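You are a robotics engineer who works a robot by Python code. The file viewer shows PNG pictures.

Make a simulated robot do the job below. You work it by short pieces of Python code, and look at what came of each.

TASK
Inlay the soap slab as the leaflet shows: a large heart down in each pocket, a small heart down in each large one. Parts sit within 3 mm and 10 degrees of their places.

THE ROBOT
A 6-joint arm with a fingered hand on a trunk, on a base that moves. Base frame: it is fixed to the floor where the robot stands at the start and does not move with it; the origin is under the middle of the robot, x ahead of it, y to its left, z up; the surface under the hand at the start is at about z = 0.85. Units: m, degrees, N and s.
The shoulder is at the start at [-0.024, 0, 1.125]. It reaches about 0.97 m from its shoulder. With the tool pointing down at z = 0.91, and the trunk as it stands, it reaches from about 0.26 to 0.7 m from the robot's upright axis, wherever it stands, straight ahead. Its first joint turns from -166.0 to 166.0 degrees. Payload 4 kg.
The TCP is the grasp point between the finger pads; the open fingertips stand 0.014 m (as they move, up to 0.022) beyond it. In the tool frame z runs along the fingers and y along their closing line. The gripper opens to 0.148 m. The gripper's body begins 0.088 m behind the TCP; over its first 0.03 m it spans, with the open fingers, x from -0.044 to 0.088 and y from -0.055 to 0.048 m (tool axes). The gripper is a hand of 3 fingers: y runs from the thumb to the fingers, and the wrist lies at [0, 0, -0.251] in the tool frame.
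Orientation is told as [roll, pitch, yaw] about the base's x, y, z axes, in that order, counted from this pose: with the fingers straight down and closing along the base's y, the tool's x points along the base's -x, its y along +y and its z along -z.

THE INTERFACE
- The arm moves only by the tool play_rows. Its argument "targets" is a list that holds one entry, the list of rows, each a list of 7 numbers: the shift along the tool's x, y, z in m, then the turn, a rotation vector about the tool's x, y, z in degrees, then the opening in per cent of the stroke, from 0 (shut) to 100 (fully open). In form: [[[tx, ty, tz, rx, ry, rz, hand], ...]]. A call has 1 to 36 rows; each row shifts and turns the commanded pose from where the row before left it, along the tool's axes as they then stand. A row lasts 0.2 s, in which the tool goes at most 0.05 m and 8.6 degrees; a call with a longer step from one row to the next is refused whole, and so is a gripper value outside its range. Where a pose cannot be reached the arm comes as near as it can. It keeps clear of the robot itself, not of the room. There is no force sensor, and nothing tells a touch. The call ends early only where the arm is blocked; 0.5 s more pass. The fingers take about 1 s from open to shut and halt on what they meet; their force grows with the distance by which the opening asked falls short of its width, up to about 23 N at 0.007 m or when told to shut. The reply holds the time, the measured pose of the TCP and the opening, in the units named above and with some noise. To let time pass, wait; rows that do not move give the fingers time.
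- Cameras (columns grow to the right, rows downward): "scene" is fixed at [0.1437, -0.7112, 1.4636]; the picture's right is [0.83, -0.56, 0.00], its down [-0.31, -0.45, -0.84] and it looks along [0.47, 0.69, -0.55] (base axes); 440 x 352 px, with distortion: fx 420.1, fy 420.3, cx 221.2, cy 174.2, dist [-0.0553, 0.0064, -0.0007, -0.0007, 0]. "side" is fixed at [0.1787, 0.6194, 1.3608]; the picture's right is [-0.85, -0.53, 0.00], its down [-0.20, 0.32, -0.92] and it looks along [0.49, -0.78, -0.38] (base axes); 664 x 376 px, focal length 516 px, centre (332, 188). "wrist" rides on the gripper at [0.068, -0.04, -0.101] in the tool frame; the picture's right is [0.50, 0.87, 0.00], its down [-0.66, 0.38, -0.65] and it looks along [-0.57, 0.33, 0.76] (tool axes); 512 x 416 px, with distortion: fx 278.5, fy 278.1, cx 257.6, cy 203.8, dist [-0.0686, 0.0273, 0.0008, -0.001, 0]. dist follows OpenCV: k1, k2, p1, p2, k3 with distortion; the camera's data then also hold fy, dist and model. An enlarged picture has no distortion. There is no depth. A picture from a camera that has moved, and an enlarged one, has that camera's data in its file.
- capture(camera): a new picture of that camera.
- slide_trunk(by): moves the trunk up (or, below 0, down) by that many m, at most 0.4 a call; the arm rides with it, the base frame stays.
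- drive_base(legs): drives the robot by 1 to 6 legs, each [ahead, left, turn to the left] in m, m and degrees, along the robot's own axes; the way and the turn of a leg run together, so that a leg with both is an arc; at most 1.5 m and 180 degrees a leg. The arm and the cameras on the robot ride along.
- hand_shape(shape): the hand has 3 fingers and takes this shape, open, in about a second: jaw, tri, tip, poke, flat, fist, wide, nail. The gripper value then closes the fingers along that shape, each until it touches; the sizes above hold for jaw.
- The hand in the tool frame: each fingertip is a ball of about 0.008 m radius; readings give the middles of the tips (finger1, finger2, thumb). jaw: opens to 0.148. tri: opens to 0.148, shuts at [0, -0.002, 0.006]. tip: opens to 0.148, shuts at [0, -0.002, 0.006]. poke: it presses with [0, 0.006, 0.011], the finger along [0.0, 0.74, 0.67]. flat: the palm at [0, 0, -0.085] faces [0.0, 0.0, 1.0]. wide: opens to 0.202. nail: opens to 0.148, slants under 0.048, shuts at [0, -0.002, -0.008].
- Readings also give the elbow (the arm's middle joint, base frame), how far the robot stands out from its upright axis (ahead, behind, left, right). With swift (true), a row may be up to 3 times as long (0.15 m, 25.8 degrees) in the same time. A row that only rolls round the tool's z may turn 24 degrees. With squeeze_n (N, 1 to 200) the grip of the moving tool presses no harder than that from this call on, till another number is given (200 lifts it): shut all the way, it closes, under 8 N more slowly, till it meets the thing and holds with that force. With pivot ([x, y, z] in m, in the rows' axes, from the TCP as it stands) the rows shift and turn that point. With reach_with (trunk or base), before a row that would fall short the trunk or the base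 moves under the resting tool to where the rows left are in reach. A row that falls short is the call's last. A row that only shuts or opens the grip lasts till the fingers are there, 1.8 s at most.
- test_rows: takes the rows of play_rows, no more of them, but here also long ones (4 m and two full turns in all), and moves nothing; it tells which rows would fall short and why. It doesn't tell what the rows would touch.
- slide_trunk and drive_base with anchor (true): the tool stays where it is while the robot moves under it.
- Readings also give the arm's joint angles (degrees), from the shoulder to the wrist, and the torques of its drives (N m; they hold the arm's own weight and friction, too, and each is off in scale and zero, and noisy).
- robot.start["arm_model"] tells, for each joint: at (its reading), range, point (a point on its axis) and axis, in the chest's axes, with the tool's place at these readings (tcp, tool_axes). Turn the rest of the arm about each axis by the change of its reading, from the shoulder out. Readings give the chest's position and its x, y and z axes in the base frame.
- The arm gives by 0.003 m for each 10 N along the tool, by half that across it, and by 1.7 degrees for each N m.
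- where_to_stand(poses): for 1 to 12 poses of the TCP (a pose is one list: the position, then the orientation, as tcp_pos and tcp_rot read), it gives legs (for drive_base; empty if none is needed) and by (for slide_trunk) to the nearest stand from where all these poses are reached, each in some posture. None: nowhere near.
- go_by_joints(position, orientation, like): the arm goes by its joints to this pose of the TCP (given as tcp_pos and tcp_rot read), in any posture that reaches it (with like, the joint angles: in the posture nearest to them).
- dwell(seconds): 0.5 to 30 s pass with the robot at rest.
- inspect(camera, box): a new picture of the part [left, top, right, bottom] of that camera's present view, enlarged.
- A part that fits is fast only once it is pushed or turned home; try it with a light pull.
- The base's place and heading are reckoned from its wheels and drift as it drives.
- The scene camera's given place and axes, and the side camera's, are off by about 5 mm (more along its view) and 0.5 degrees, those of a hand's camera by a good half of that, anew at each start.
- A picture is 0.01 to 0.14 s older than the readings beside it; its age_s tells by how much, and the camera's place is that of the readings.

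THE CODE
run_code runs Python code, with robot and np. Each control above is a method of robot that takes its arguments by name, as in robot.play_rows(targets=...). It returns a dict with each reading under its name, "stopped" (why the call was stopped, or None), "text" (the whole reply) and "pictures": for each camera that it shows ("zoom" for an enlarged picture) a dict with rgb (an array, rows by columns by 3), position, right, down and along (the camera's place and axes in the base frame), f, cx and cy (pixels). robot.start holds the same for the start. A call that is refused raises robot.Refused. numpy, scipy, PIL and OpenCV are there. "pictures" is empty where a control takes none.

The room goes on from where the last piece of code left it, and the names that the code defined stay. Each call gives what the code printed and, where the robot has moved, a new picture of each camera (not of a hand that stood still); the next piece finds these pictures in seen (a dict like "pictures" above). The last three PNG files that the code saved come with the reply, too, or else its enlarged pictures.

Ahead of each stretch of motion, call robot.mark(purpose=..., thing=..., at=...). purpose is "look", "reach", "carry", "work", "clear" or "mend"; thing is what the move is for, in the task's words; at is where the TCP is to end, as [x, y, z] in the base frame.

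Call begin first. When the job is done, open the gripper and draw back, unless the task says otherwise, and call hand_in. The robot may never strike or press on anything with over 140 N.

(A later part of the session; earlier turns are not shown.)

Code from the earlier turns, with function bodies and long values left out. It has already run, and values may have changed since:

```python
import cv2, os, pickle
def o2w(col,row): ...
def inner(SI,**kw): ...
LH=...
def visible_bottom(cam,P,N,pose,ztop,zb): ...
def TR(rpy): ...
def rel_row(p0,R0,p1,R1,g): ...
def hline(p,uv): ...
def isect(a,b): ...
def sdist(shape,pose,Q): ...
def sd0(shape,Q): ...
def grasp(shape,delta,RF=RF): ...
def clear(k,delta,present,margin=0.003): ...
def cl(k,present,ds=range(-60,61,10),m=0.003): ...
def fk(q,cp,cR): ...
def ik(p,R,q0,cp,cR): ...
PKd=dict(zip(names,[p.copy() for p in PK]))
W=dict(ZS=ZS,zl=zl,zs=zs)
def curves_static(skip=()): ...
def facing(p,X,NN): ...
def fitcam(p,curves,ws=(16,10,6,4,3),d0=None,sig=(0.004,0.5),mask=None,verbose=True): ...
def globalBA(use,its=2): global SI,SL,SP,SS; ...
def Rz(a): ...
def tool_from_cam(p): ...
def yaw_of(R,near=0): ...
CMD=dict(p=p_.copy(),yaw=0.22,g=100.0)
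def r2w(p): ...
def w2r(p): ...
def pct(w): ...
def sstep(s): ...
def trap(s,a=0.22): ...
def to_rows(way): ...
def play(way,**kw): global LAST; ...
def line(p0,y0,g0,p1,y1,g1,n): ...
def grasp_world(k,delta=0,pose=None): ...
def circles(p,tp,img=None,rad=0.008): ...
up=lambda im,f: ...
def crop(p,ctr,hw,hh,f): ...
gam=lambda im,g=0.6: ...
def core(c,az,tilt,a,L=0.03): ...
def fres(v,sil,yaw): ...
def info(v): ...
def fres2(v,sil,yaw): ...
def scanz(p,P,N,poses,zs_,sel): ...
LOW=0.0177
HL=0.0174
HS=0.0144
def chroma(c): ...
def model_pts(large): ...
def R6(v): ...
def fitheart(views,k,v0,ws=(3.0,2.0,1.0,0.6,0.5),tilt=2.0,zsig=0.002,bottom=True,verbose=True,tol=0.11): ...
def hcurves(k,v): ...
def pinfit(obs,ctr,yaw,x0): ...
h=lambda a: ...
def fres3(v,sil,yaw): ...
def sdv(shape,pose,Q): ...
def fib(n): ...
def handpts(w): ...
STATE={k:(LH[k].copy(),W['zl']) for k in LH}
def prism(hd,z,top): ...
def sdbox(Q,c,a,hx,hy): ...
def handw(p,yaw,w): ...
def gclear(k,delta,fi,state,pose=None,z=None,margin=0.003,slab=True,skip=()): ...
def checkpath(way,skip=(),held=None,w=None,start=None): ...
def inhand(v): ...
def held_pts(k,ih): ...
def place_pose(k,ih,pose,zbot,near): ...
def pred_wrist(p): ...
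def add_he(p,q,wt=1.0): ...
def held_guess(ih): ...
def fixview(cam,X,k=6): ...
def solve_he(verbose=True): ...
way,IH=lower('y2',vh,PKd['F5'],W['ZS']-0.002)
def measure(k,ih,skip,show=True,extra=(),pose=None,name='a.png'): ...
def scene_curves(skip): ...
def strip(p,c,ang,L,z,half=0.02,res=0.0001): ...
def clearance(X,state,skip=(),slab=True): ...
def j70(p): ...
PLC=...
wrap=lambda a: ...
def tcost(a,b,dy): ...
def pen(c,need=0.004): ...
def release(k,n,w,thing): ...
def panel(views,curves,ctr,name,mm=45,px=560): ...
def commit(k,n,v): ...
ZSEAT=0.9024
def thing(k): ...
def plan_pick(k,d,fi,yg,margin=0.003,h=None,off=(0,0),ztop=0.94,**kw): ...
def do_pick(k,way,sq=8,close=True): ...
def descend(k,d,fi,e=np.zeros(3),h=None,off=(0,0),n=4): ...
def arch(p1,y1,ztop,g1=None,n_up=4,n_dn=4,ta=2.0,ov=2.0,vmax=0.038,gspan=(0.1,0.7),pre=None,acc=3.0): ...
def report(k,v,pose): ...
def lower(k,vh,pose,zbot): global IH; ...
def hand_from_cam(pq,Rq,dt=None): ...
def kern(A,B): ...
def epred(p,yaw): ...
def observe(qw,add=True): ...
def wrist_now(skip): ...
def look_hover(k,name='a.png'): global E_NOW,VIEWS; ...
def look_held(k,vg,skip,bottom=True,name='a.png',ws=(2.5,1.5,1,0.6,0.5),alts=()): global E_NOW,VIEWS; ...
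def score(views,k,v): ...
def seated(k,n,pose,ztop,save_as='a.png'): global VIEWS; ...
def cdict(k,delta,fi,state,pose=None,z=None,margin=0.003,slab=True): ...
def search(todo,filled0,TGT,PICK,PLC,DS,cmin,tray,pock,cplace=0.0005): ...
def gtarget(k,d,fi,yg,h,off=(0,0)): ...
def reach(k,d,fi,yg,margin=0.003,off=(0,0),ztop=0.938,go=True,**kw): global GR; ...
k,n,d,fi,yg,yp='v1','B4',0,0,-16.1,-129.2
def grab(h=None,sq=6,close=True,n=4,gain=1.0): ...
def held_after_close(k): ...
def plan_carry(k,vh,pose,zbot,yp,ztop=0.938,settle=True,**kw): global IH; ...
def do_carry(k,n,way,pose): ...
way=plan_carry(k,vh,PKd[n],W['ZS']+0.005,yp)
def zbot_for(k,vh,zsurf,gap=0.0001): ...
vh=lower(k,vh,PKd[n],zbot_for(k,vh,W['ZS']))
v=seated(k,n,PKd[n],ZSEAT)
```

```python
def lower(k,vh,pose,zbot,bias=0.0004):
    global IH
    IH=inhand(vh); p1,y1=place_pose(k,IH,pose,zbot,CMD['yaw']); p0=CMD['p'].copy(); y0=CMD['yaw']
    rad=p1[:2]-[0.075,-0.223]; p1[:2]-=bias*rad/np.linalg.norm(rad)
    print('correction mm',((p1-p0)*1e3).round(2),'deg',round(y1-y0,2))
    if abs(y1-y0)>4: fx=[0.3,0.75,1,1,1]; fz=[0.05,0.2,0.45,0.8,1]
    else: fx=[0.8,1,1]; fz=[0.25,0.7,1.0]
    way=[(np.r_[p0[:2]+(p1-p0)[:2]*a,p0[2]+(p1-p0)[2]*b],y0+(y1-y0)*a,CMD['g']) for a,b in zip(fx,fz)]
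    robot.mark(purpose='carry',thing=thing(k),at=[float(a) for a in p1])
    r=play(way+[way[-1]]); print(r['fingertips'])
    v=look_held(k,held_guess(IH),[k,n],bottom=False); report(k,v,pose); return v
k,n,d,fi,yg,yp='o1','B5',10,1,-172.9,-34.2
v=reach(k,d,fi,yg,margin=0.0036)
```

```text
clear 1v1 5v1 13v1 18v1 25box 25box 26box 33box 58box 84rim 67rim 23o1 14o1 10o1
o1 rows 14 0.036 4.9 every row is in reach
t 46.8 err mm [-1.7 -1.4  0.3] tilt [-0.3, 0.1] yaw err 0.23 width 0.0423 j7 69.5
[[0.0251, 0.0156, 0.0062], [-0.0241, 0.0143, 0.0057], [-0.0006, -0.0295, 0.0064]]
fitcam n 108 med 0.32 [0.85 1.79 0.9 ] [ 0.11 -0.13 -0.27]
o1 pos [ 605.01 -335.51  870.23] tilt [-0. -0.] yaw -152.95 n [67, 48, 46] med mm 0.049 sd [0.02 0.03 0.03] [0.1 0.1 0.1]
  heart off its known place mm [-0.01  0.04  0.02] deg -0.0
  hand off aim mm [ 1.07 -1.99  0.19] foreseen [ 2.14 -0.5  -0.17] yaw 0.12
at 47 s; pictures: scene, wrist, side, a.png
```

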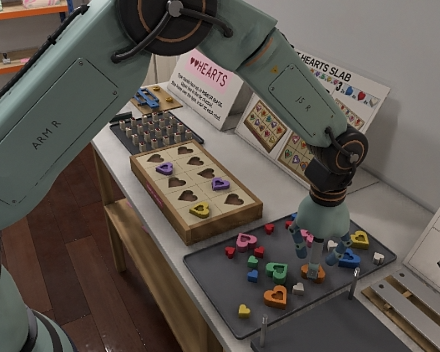

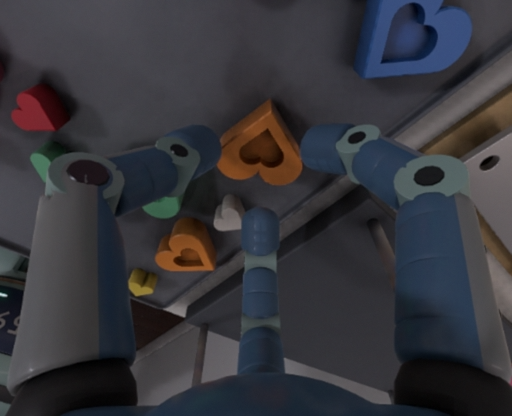

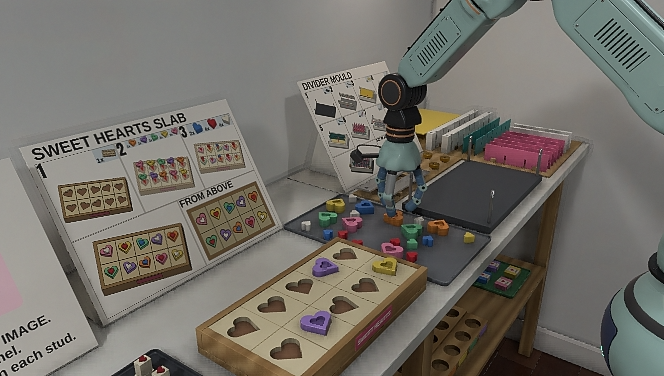

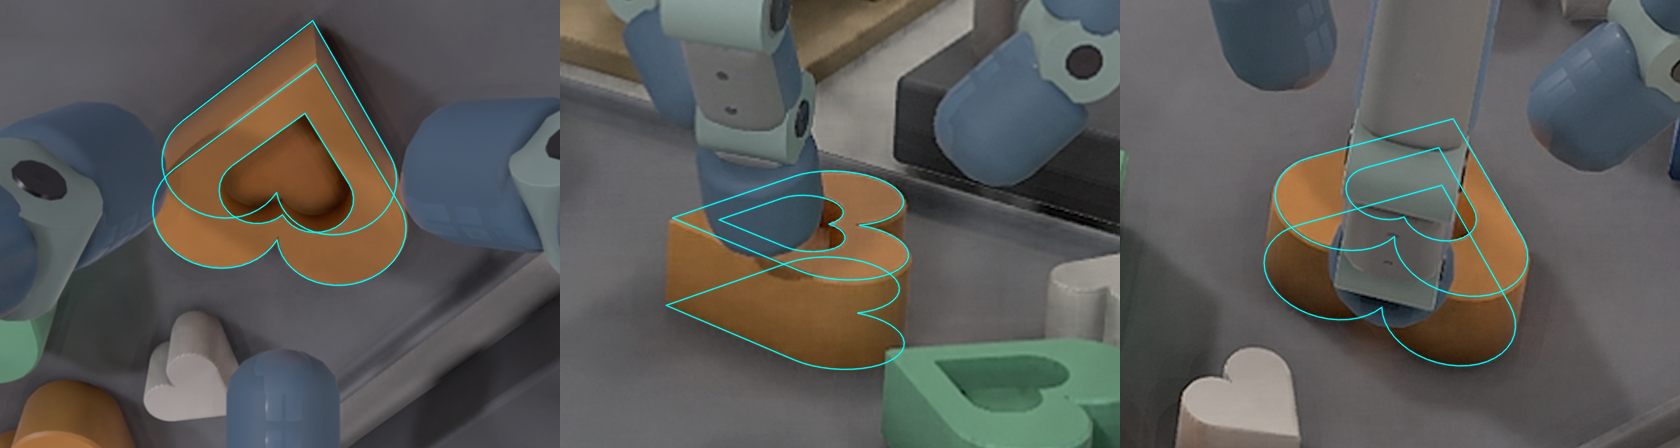

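```python
vh=grab()
way=plan_carry(k,vh,PKd[n],W['ZS']+0.005,yp)
```

```text
descend by [  1.1   1.5 -23.6] -0.0
clear 9o1 4o1 3o1 3o1
t 49.1 err mm [-0.7  0.3 -0.2] tilt [-0.3, 0.1] yaw err 0.25 width 0.0299 j7 69.7
[[0.0185, 0.0093, 0.0057], [-0.0196, 0.0111, 0.0052], [0.0, -0.0213, 0.0048]]
fitcam n 105 med 0.23 [-0.16  0.28  0.93] [ 0.16 -0.04 -0.3 ]
o1 pos [ 603.9  -336.26  871.17] tilt [-0.3 -0.3] yaw -147.33 n [69, 41, 38] med mm 0.047 sd [0.02 0.03 0.03] [0.1 0.1 0.1]
  off guess mm [-1.11 -0.76  0.46] deg 5.6 | wrist alone differs [0.34 0.26 0.52] score 0.95
  hand off aim mm [ 0.78 -1.66 -0.65] foreseen [ 1.37 -1.56  0.09] yaw 0.2
clear 5w2 15w2 32w2 63rim 71stud 77stud 85stud 93stud 89rim 80rim 66box 53box 42box 32box 26box 25box 25box 25box 25box 26box 21box 10slab 4slab
o1 rows 23 0.023 8.2 every row is in reach
at 49 s; pictures: scene, wrist, side, a.png
```

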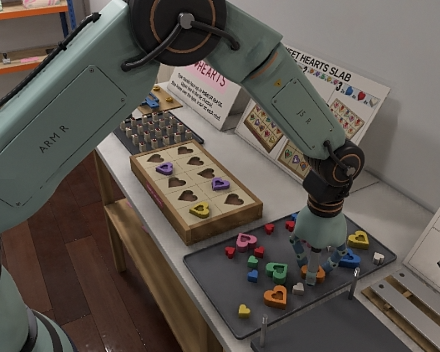

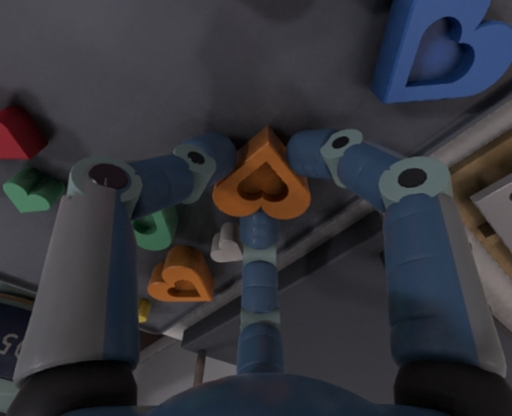

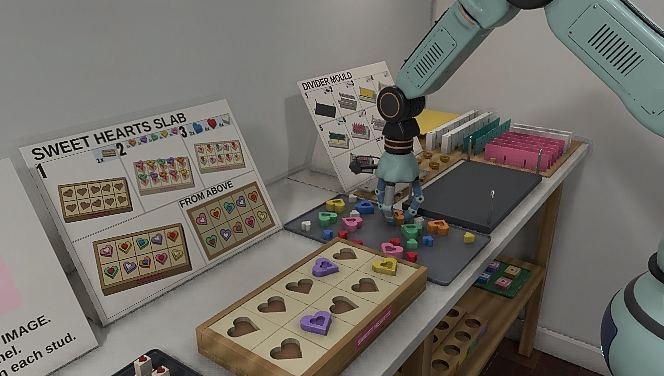

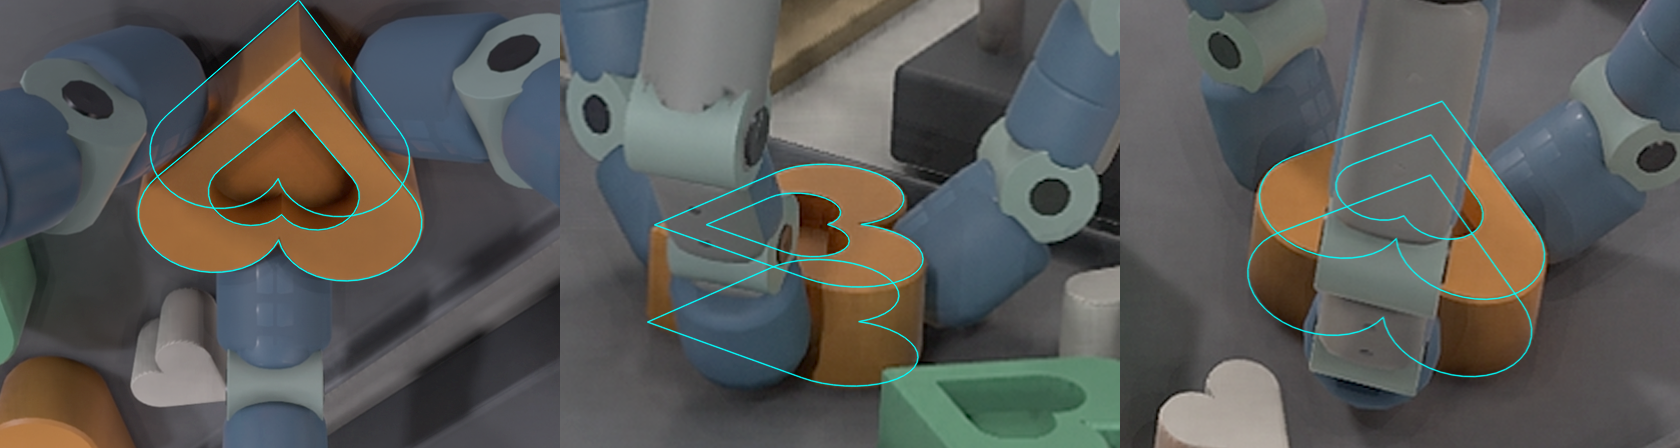

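```python
def sane(k,v,pose,lim=0.004):
    ok=np.linalg.norm(v[:2]-pose[:2])<lim and np.degrees(np.linalg.norm(v[3:5]))<3 and abs(wrap(np.degrees(v[5]-pose[2])))<15 and score(VIEWS[:1],k,v)>0.55
    if not ok: print('NOT SANE, stopping here')
    return ok
def carry_in(way):
    global vh
    vh=do_carry(k,n,way,PKd[n]); os.replace('a.png','b.png')
    if sane(k,vh,PKd[n]): vh=lower(k,vh,PKd[n],zbot_for(k,vh,W['ZS']))
carry_in(way)
```

```text
t 54.2 err mm [-0.4  0.3  0.2] tilt [-0.2, 0.0] yaw err 0.11 width 0.0297 j7 -40.1
[[0.0192, 0.0109, 0.0046], [-0.0196, 0.0111, 0.0052], [0.0, -0.0213, 0.0048]]
fitcam n 70 med 0.28 [-0.61  0.41 -0.24] [ 0.07  0.2  -0.05]
o1 pos [598.93 -86.99 914.98] tilt [0.5 1.2] yaw -6.74 n [60, 39, 42] med mm 0.081 sd [0.03 0.04 0.03] [0.2 0.1 0.1]
  off guess mm [1.03 1.54 0.11] deg -2.5 | wrist alone differs [-0.48 -0.27  0.41] score 0.83
  hand off aim mm [ 1.14  1.03 -0.22] foreseen [ 1.13  1.2  -0.58] yaw 0.17
  vs target: bottom centre off mm [0.69 2.01] yaw -2.52 bottom z 897.74
insertion mm 0.14
correction mm [-0.94 -2.2  -4.81] deg 2.52
t 55.2 err mm [-0.8 -1.5  0.6] tilt [-0.3, 0.1] yaw err -0.21 width 0.0297 j7 -42.6
[[0.0192, 0.0109, 0.0046], [-0.0196, 0.0111, 0.0052], [0.0, -0.0213, 0.0048]]
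fitcam n 72 med 0.36 [-0.28  0.46  0.11] [ 0.06 -0.08  0.17]
o1 pos [598.15 -89.33 910.02] tilt [0.2 0.9] yaw -4.57 n [65, 30, 37] med mm 0.059 sd [0.03 0.03 0.03] [0.2 0.1 0.1]
  off guess mm [ 0.26 -0.55 -0.16] deg -0.4 | wrist alone differs [-0.46 -0.09  0.53] score 0.8
  hand off aim mm [ 1.43  0.71 -0.3 ] foreseen [ 1.11  1.13 -0.44] yaw -0.18
  vs target: bottom centre off mm [-0.01 -0.68] yaw -0.35 bottom z 892.73
at 55 s; pictures: scene, wrist, side, b.png, a.png
```

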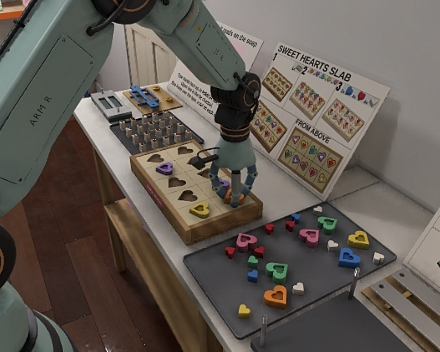

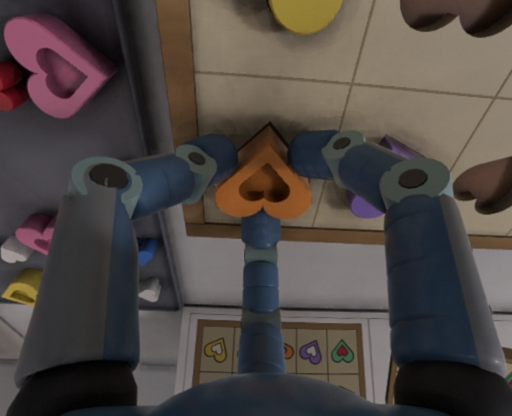

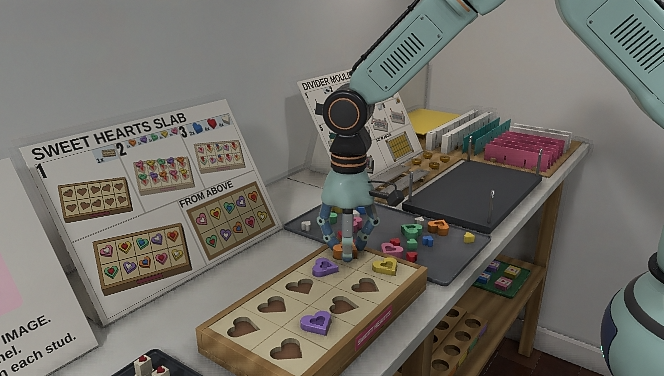

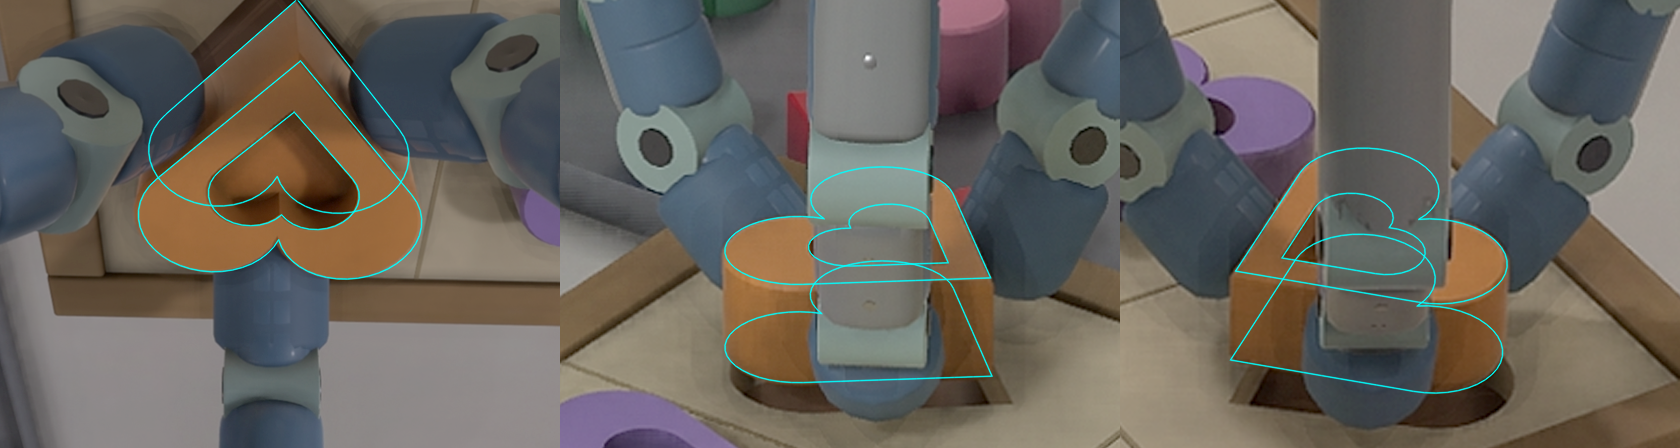

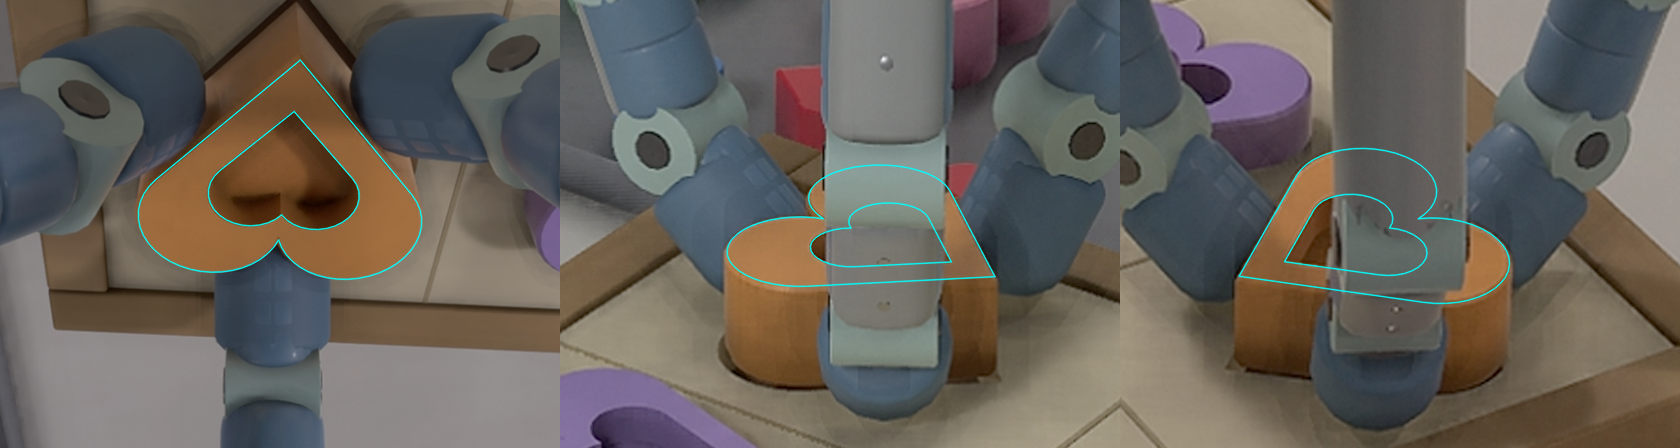

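```python
def release(k,n,w,thing,dp=None):
    p=CMD['p']+(0 if dp is None else np.array(dp))
    robot.mark(purpose='clear',thing=thing,at=[float(a) for a in p])
    r=play(([] if dp is None else [(p,CMD['yaw'],CMD['g'])]*2)+[(p,CMD['yaw'],pct(w))]); print(r['fingertips'])
release(k,n,0.038,thing(k),dp=[0,0.0002,-0.0008])
v=seated(k,n,PKd[n],ZSEAT); commit(k,n,v)
```

```text
t 56.7 err mm [-1.3 -1.3  0.9] tilt [-0.3, 0.1] yaw err -0.21 width 0.0377 j7 -42.5
[[0.0229, 0.0134, 0.006], [-0.0231, 0.0136, 0.0057], [0.0, -0.0259, 0.0054]]
fitcam n 68 med 0.21 [ 0.15  0.17 -0.29] [ 0.1  -0.09  0.17]
o1 pos [597.79 -89.15 902.39] tilt [0.3 0.2] yaw -4.23 n [67, 33, 39] med mm 0.058 sd [0.03 0.03 0.03] [0.1 0.1 0.1]
  off place mm [-0.12 -0.62 -0.01] deg -0.0 score 0.91
at 57 s; pictures: scene, wrist, side, a.png
```

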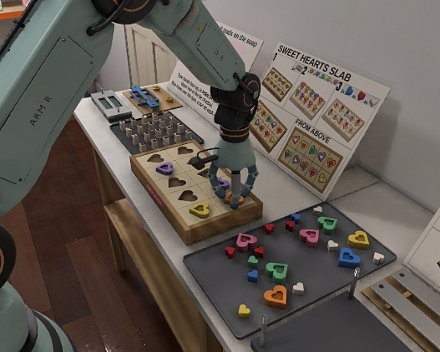

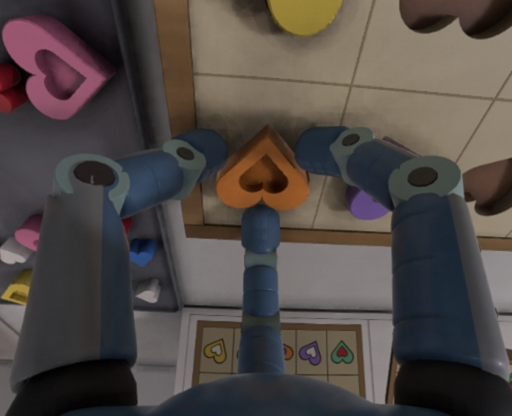

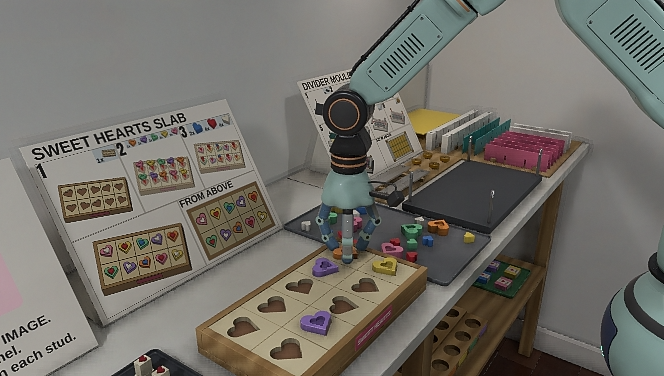

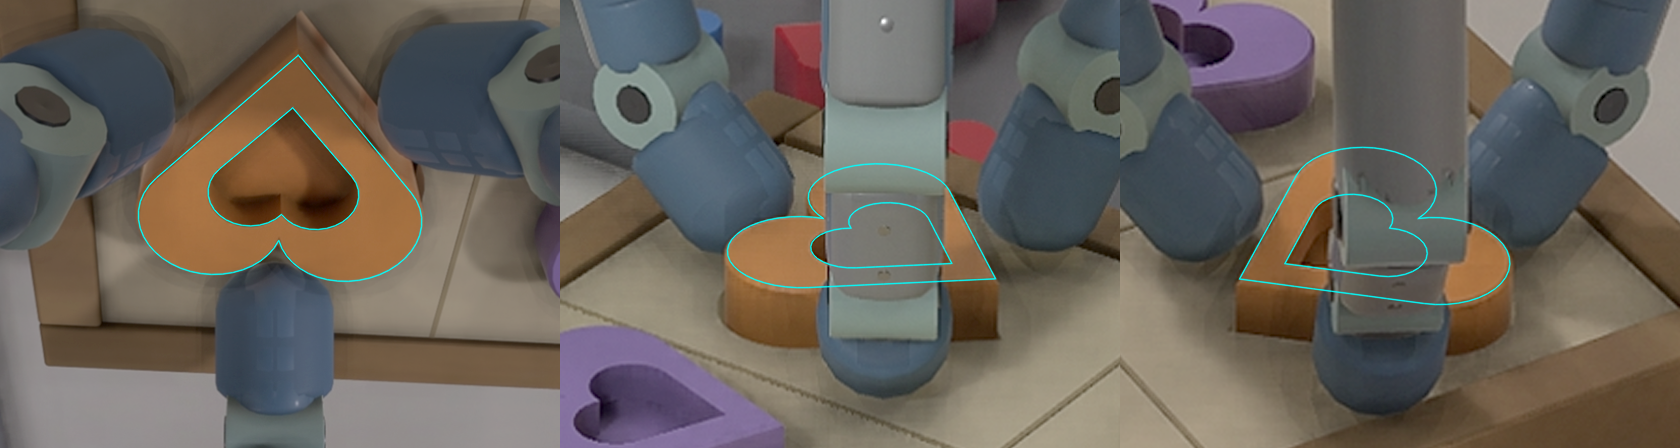

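```python
def lower(k,vh,pose,zbot,bias=0.0003):
    global IH
    IH=inhand(vh); p1,y1=place_pose(k,IH,pose,zbot,CMD['yaw']); p0=CMD['p'].copy(); y0=CMD['yaw']
    rad=p1[:2]-[0.075,-0.223]; rad/=np.linalg.norm(rad); tan=np.array([-rad[1],rad[0]]); ct=(p1-p0)[:2]@tan
    p1[:2]+=-bias*rad+(0.0003*tan if ct<0 else 0)
    print('correction mm',((p1-p0)*1e3).round(2),'deg',round(y1-y0,2),'tangential',round(ct*1e3,2))
    if abs(y1-y0)>4: fx=[0.3,0.75,1,1,1]; fz=[0.05,0.2,0.45,0.8,1]
    else: fx=[0.8,1,1]; fz=[0.25,0.7,1.0]
    way=[(np.r_[p0[:2]+(p1-p0)[:2]*a,p0[2]+(p1-p0)[2]*b],y0+(y1-y0)*a,CMD['g']) for a,b in zip(fx,fz)]
    robot.mark(purpose='carry',thing=thing(k),at=[float(a) for a in p1])
    r=play(way+[way[-1]]); print(r['fingertips'])
    v=look_held(k,held_guess(IH),[k,n],bottom=False); report(k,v,pose)
    d_=v[:2]-pose[:2]; print('  radial, tangential residual',round(d_@rad*1e3,2),round(d_@tan*1e3,2)); return v
def carry_in(way):
    global vh
    vh=do_carry(k,n,way,PKd[n]); os.replace('a.png','b.png')
    if sane(k,vh,PKd[n]): vh=lower(k,vh,PKd[n],zbot_for(k,vh,W['ZS'],gap=-0.0005))
def keep_margin(k,d): return (CMD['g']*0.00148-grasp_world(k,d)[2])/2
def fetch(margin,h=0.0021,**kw):
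    global vh,way
    old=STATE[k][0].copy(); v=reach(k,d,fi,yg,margin=margin,**kw); os.replace('a.png','b.png')
    if np.linalg.norm(v[:2]-old[:2])<0.001 and np.linalg.norm(E_NOW)<0.005:
        vh=grab(h=h); way=plan_carry(k,vh,PKd[n],W['ZS']+0.005,yp,settle=abs(d)>12)
    else: print('NOT AS EXPECTED')
k,n,d,fi,yg,yp='o2','F3',0,0,-61.5,-129.2
fetch(keep_margin(k,d))
```

```text
clear 0box 5o1 13o1 17o1 25box 29box 49box 73box 84rim 59rim 23o2 14o2 10o2
o2 rows 13 0.034 4.1 every row is in reach
t 59.6 err mm [-0.8 -1.2 -1.9] tilt [-0.3, 0.0] yaw err 0.27 width 0.0389 j7 -46.4
[[0.0229, 0.0134, 0.006], [-0.0237, 0.014, 0.0053], [0.0, -0.0269, 0.0058]]
fitcam n 107 med 0.16 [0.11 0.26 1.08] [ 0.11 -0.05 -0.27]
o2 pos [ 510.11 -335.66  870.24] tilt [-0.1  0.1] yaw 88.49 n [67, 60, 57] med mm 0.062 sd [0.03 0.02 0.04] [0.1 0.1 0.1]
  heart off its known place mm [-0.02  0.1   0.03] deg -0.0
  hand off aim mm [ 1.09 -2.02 -1.1 ] foreseen [ 0.5  -1.63 -0.3 ] yaw 0.18
descend by [ -0.6   0.5 -22.1] -0.0
clear 8o2 4o2 3o2 3o2
t 61.6 err mm [ 0.  -1.7 -0.7] tilt [-0.3, -0.1] yaw err 0.31 width 0.0294 j7 -46.5
[[0.0191, 0.011, 0.0059], [-0.0185, 0.0113, 0.0048], [0.0002, -0.0226, 0.0056]]
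fitcam n 67 med 0.19 [ 0.9   0.38 -0.  ] [ 0.1  -0.07 -0.39]
o2 pos [ 510.72 -334.97  870.62] tilt [-0.3  0.4] yaw 88.87 n [71, 63, 50] med mm 0.076 sd [0.03 0.03 0.04] [0.1 0.1 0.2]
  off guess mm [ 0.61  0.7  -0.09] deg 0.4 | wrist alone differs [ 0.13 -0.09 -0.25] score 0.84
  hand off aim mm [ 1.29 -1.32 -0.65] foreseen [ 0.84 -1.85 -0.76] yaw 0.25
clear 5w2 13w2 26g2 59rim 79rim 78box 49box 28box 16y2 16y2 16y2 17y2 25slab 20slab 10slab 5slab
o2 rows 16 0.038 6.7 every row is in reach
at 62 s; pictures: scene, wrist, side, b.png, a.png
```

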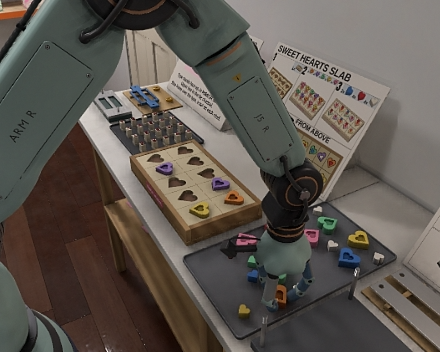

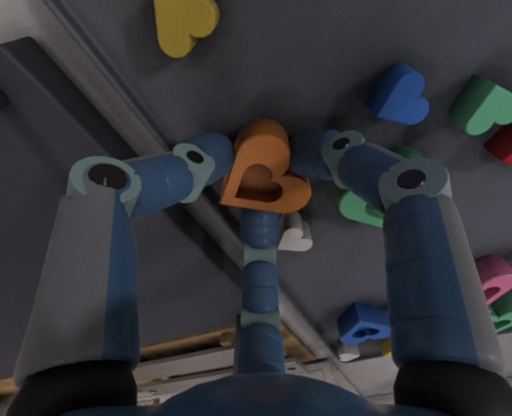

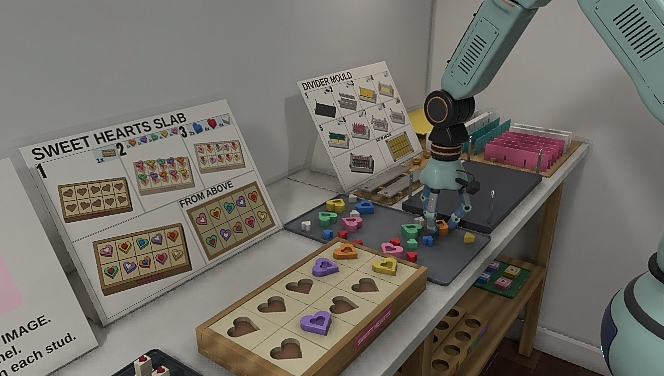

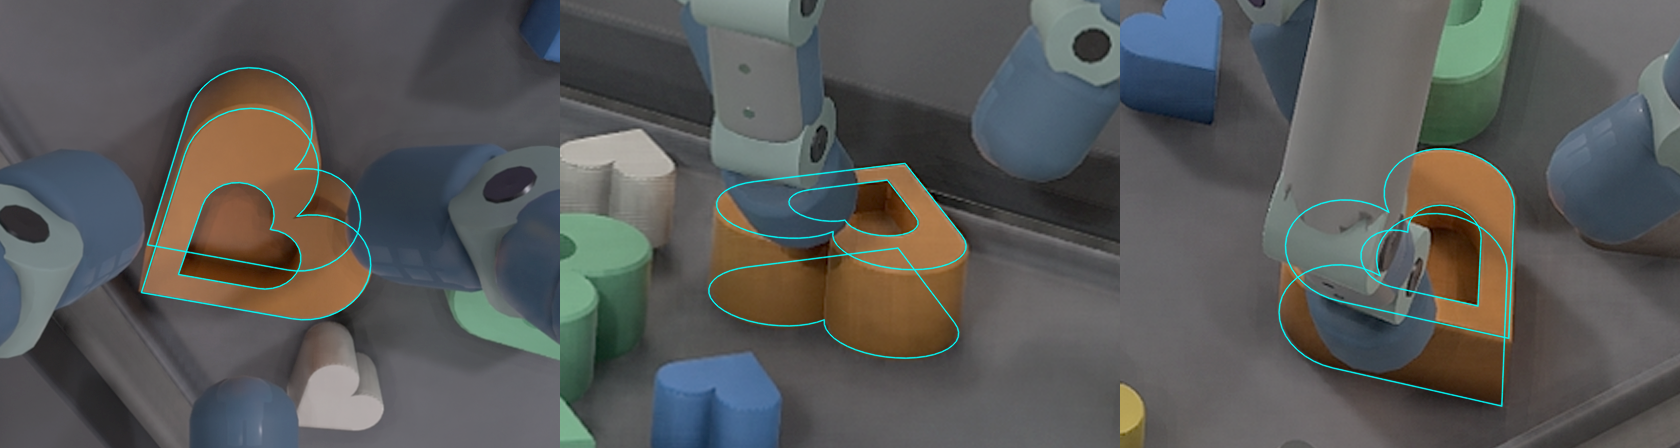

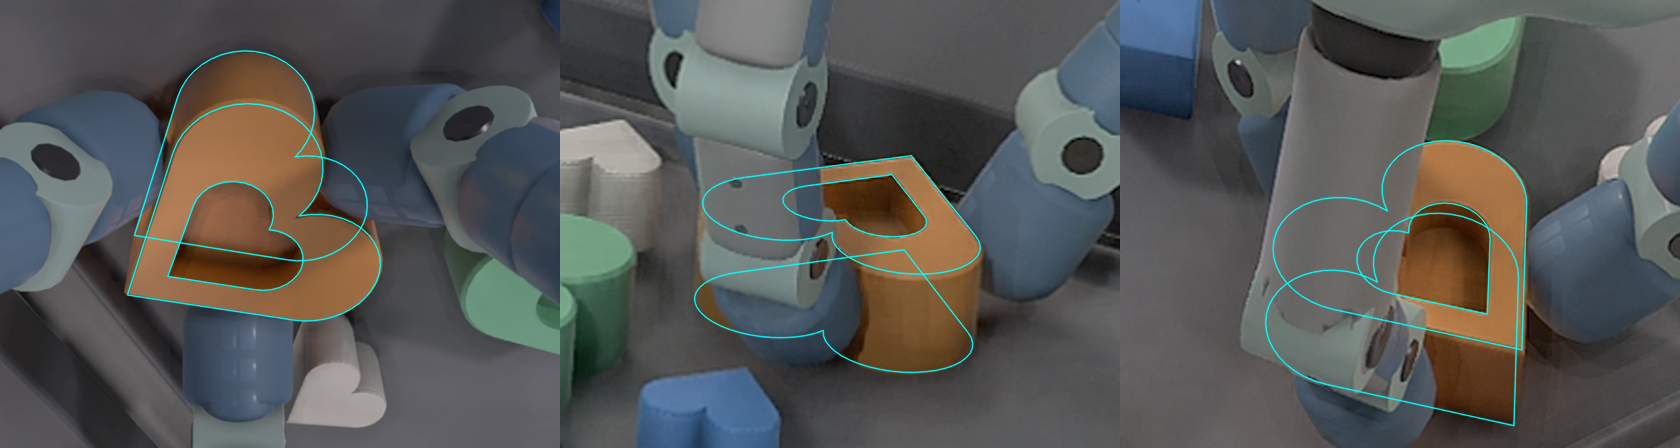

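```python
carry_in(way)
```

```text
t 65.5 err mm [-1.4 -0.4 -0.5] tilt [-0.1, -0.1] yaw err -0.2 width 0.0287 j7 76.1
[[0.0191, 0.011, 0.0059], [-0.0187, 0.0112, 0.0063], [0.0003, -0.0213, 0.0055]]
fitcam n 224 med 0.25 [-0.88  0.36 -0.07] [ 0.07 -0.03 -0.15]
o2 pos [521.83  50.26 915.22] tilt [0.6 0.2] yaw 21.85 n [68, 56, 59] med mm 0.064 sd [0.02 0.03 0.03] [0.1 0.1 0.2]
  off guess mm [-0.74  0.41  0.4 ] deg 1.1 | wrist alone differs [-0.08 -0.26 -0.35] score 0.83
  hand off aim mm [-0.41  1.39 -0.22] foreseen [ 0.55  1.33 -0.4 ] yaw 0.09
  vs target: bottom centre off mm [-0.62  0.4 ] yaw 1.07 bottom z 897.82
insertion mm 2.41
correction mm [ 0.18 -0.3  -7.16] deg -1.07 tangential -0.65
t 66.3 err mm [-0.5 -0.5 -0.4] tilt [-0.1, 0.0] yaw err 0.26 width 0.0287 j7 77.0
[[0.0191, 0.011, 0.0059], [-0.0187, 0.0112, 0.0063], [0.0003, -0.0213, 0.0055]]
fitcam n 171 med 0.37 [ 0.03 -0.16  0.9 ] [ 0.12  0.01 -0.16]
o2 pos [522.69  49.43 906.9 ] tilt [0.6 0.1] yaw 20.68 n [68, 43, 48] med mm 0.092 sd [0.03 0.04 0.03] [0.1 0.1 0.2]
  off guess mm [ 0.6  -0.41 -1.16] deg -0.1 | wrist alone differs [-0.15  0.06  0.08] score 0.89
  hand off aim mm [ 0.1   1.09 -1.27] foreseen [ 0.12  1.35 -0.32] yaw 0.13
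  vs target: bottom centre off mm [ 0.2 -0.3] yaw -0.11 bottom z 889.49
  radial, tangential residual -0.05 -0.55
at 66 s; pictures: scene, wrist, side, b.png, a.png
```

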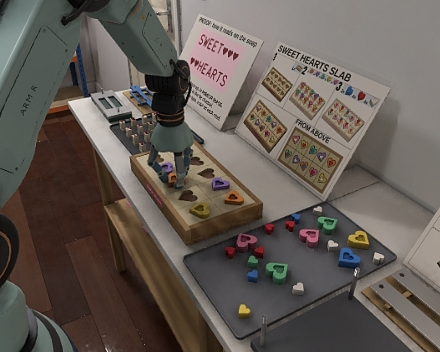

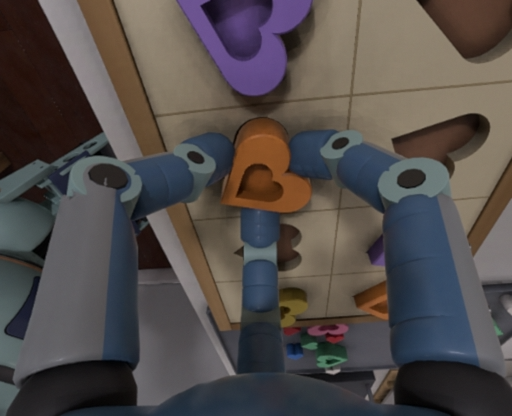

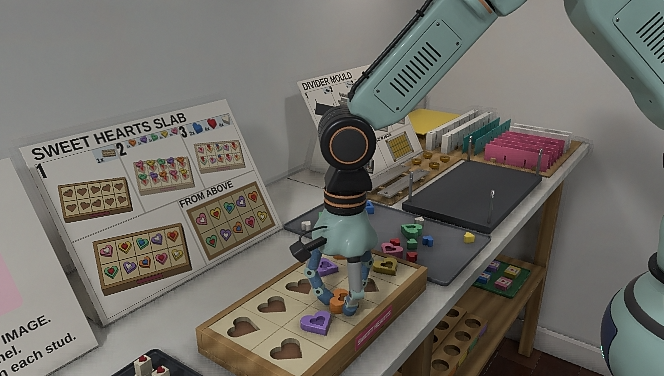

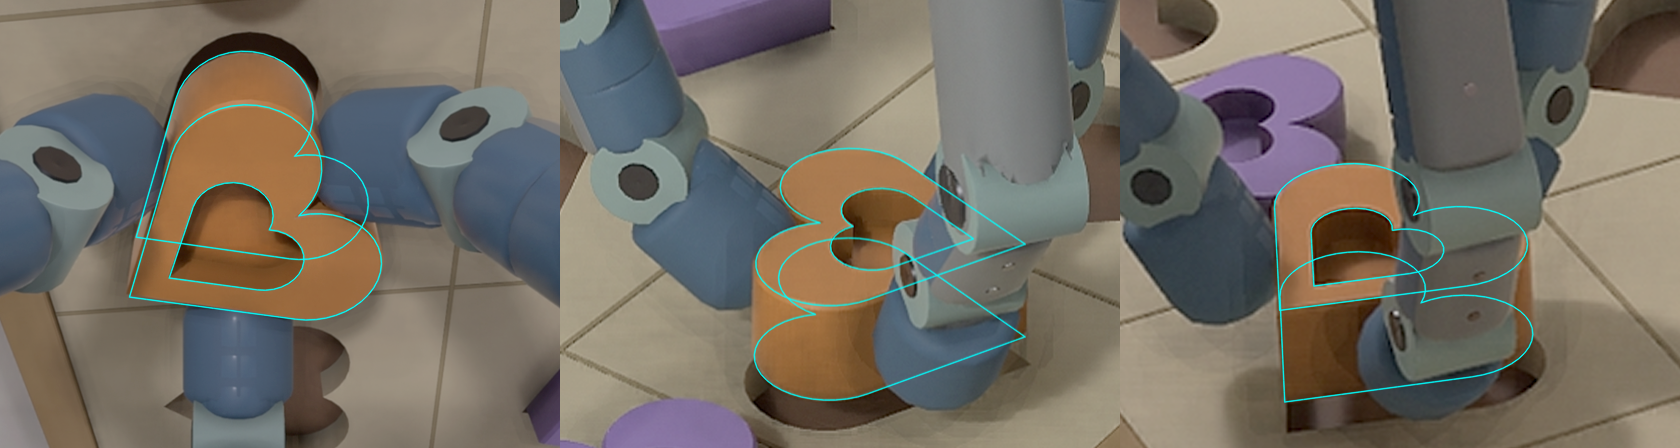

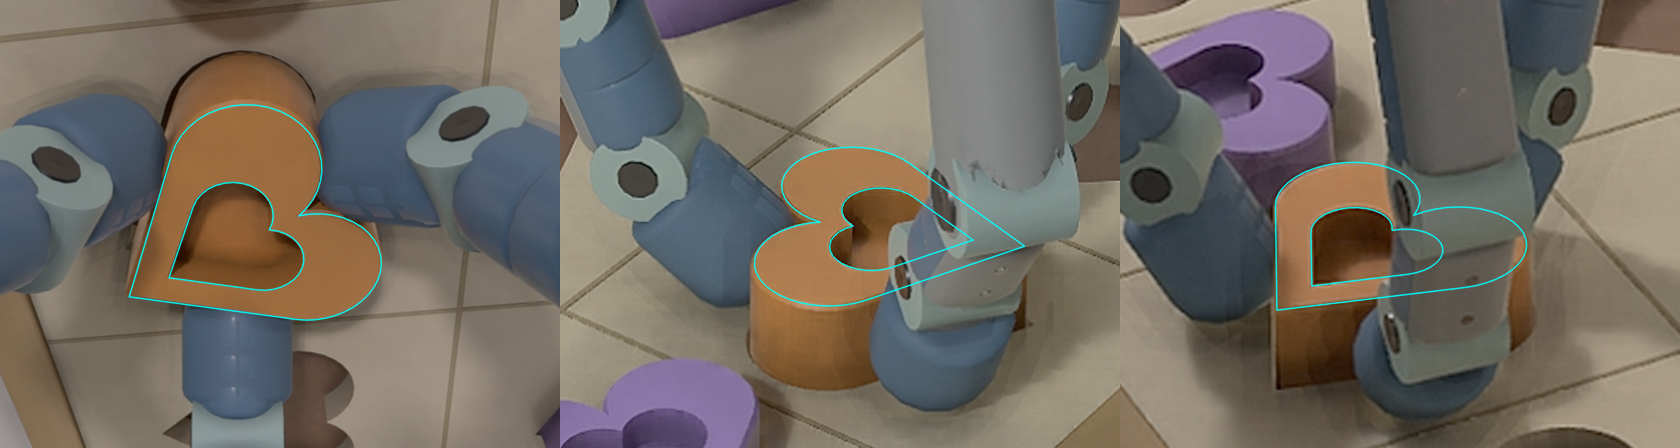

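```python
release(k,n,0.038,thing(k))
v=seated(k,n,PKd[n],ZSEAT); commit(k,n,v)
def opts(k,ds,margin=0.003):
    for d_ in ds: print(k,d_,round(grasp_world(k,d_)[2]*1e3,1),[sorted((round(float(c)*1e3,1),m) for m,c in cdict(k,d_,f_,STATE,pose=STATE[k][0],margin=margin).items())[:2] for f_ in range(3)])
opts('p1',(10,15,20,25))
```

```text
t 67.3 err mm [-0.7 -0.6 -0.3] tilt [-0.1, 0.0] yaw err 0.26 width 0.0367 j7 77.0
[[0.0231, 0.0136, 0.0062], [-0.0222, 0.0123, 0.0062], [-0.0002, -0.0256, 0.0064]]
fitcam n 174 med 0.32 [-0.13  0.19  0.6 ] [ 0.11 -0.01 -0.18]
o2 pos [522.32  50.32 902.43] tilt [-0.   0.5] yaw 20.99 n [64, 46, 55] med mm 0.068 sd [0.03 0.04 0.03] [0.1 0.1 0.2]
  off place mm [-0.12  0.4   0.03] deg 0.2 score 0.69
p1 10 34.1 [[(0.4, 'w3'), (7.6, 'b1')], [(-0.6, 'w3'), (10.6, 'r1')], [(-0.6, 'w3'), (7.6, 'b1')]]
p1 15 35.6 [[(2.6, 'w3'), (4.1, 'r1')], [(1.4, 'w3'), (7.0, 'r1')], [(1.4, 'w3'), (4.1, 'r1')]]
p1 20 37.2 [[(1.2, 'r1'), (5.4, 'w3')], [(3.7, 'r1'), (4.2, 'w3')], [(1.2, 'r1'), (4.2, 'w3')]]
p1 25 38.9 [[(-1.2, 'r1'), (6.4, 'g1')], [(0.8, 'r1'), (5.3, 'g1')], [(-1.2, 'r1'), (5.3, 'g1')]]
at 67 s; pictures: scene, wrist, side, a.png
```

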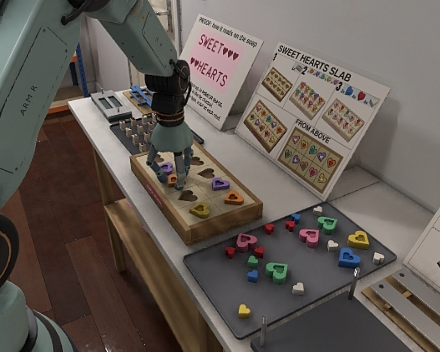

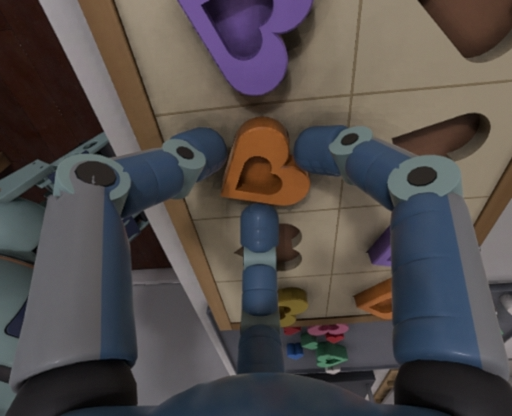

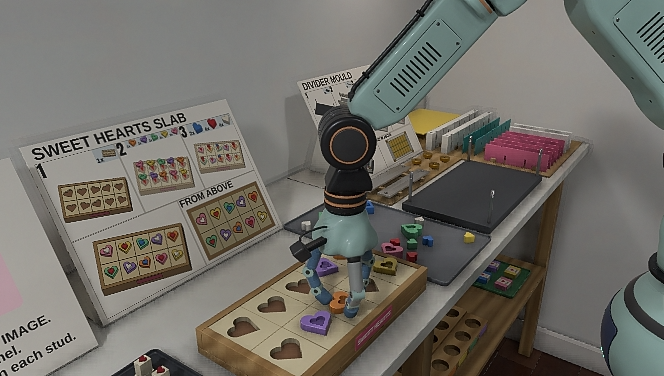

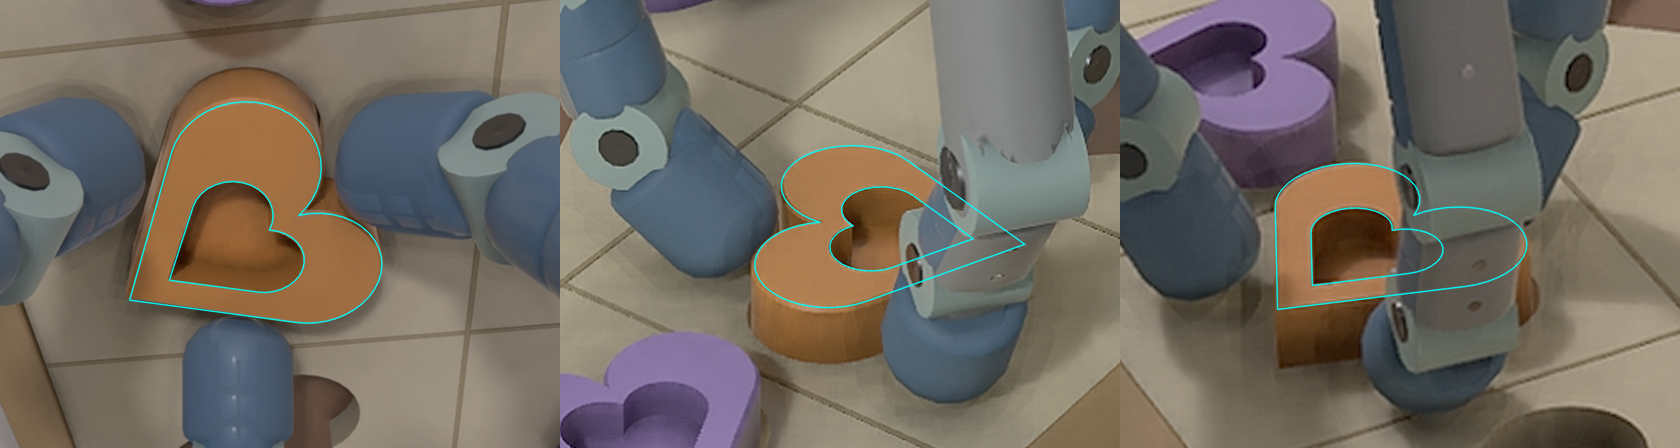

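```python
k,n,d,fi,yg,yp='p1','F4',20,1,-189.0,-34.2
fetch(0.0028)
```

```text
clear 1o2 6o2 14o2 18o2 17v1 17v1 18o1 18o1 18o1 24o1 29box 46box 22p1 14p1 10p1
p1 rows 15 0.035 6.0 every row is in reach
t 70.8 err mm [-0.3 -1.7  1.3] tilt [0.0, 0.2] yaw err 0.07 width 0.0434 j7 96.0
[[0.0264, 0.0147, 0.0056], [-0.0245, 0.0137, 0.0052], [-0.0002, -0.03, 0.0056]]
fitcam n 167 med 0.21 [ 0.62 -0.08 -0.62] [ 0.09  0.02 -0.01]
p1 pos [ 669.74 -255.79  870.29] tilt [0.2 0.1] yaw -179.41 n [66, 73, 67] med mm 0.065 sd [0.02 0.03 0.03] [0.1 0.1 0.1]
  heart off its known place mm [-0.07  0.1   0.08] deg -0.4
  hand off aim mm [ 2.39 -0.77  0.34] foreseen [ 1.56 -0.39  0.04] yaw 0.02
descend by [ -0.9   0.4 -23.2] -0.4
clear 8p1 4p1 3p1 3p1
t 72.7 err mm [-1.9 -0.8  0.4] tilt [0.0, 0.1] yaw err 0.11 width 0.0283 j7 96.6
[[0.0215, 0.0117, 0.007], [-0.0198, 0.012, 0.0065], [0.0001, -0.0212, 0.0061]]
fitcam n 115 med 0.23 [-0.31  0.1   0.81] [ 0.07 -0.    0.03]
p1 pos [ 667.12 -258.39  870.26] tilt [ 0.2 -0. ] yaw -168.77 n [64, 74, 75] med mm 0.057 sd [0.03 0.03 0.02] [0.1 0.1 0.1]
  off guess mm [-2.62 -2.6  -0.45] deg 10.6 | wrist alone differs [0.17 0.16 0.37] score 0.92
  hand off aim mm [ 1.42 -0.46 -0.45] foreseen [ 1.98 -0.58  0.2 ] yaw -0.02
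clear 6w3 14r1 31g1 75rim 71box 60box 50box 43box 36box 29box 25box 22o1 17o1 17o1 17o1 17o1 17o1 17o1 17y2 17y2 17y2 20y2 21slab 11slab 5slab
p1 rows 25 0.023 8.2 every row is in reach
at 73 s; pictures: scene, wrist, side, b.png, a.png
```

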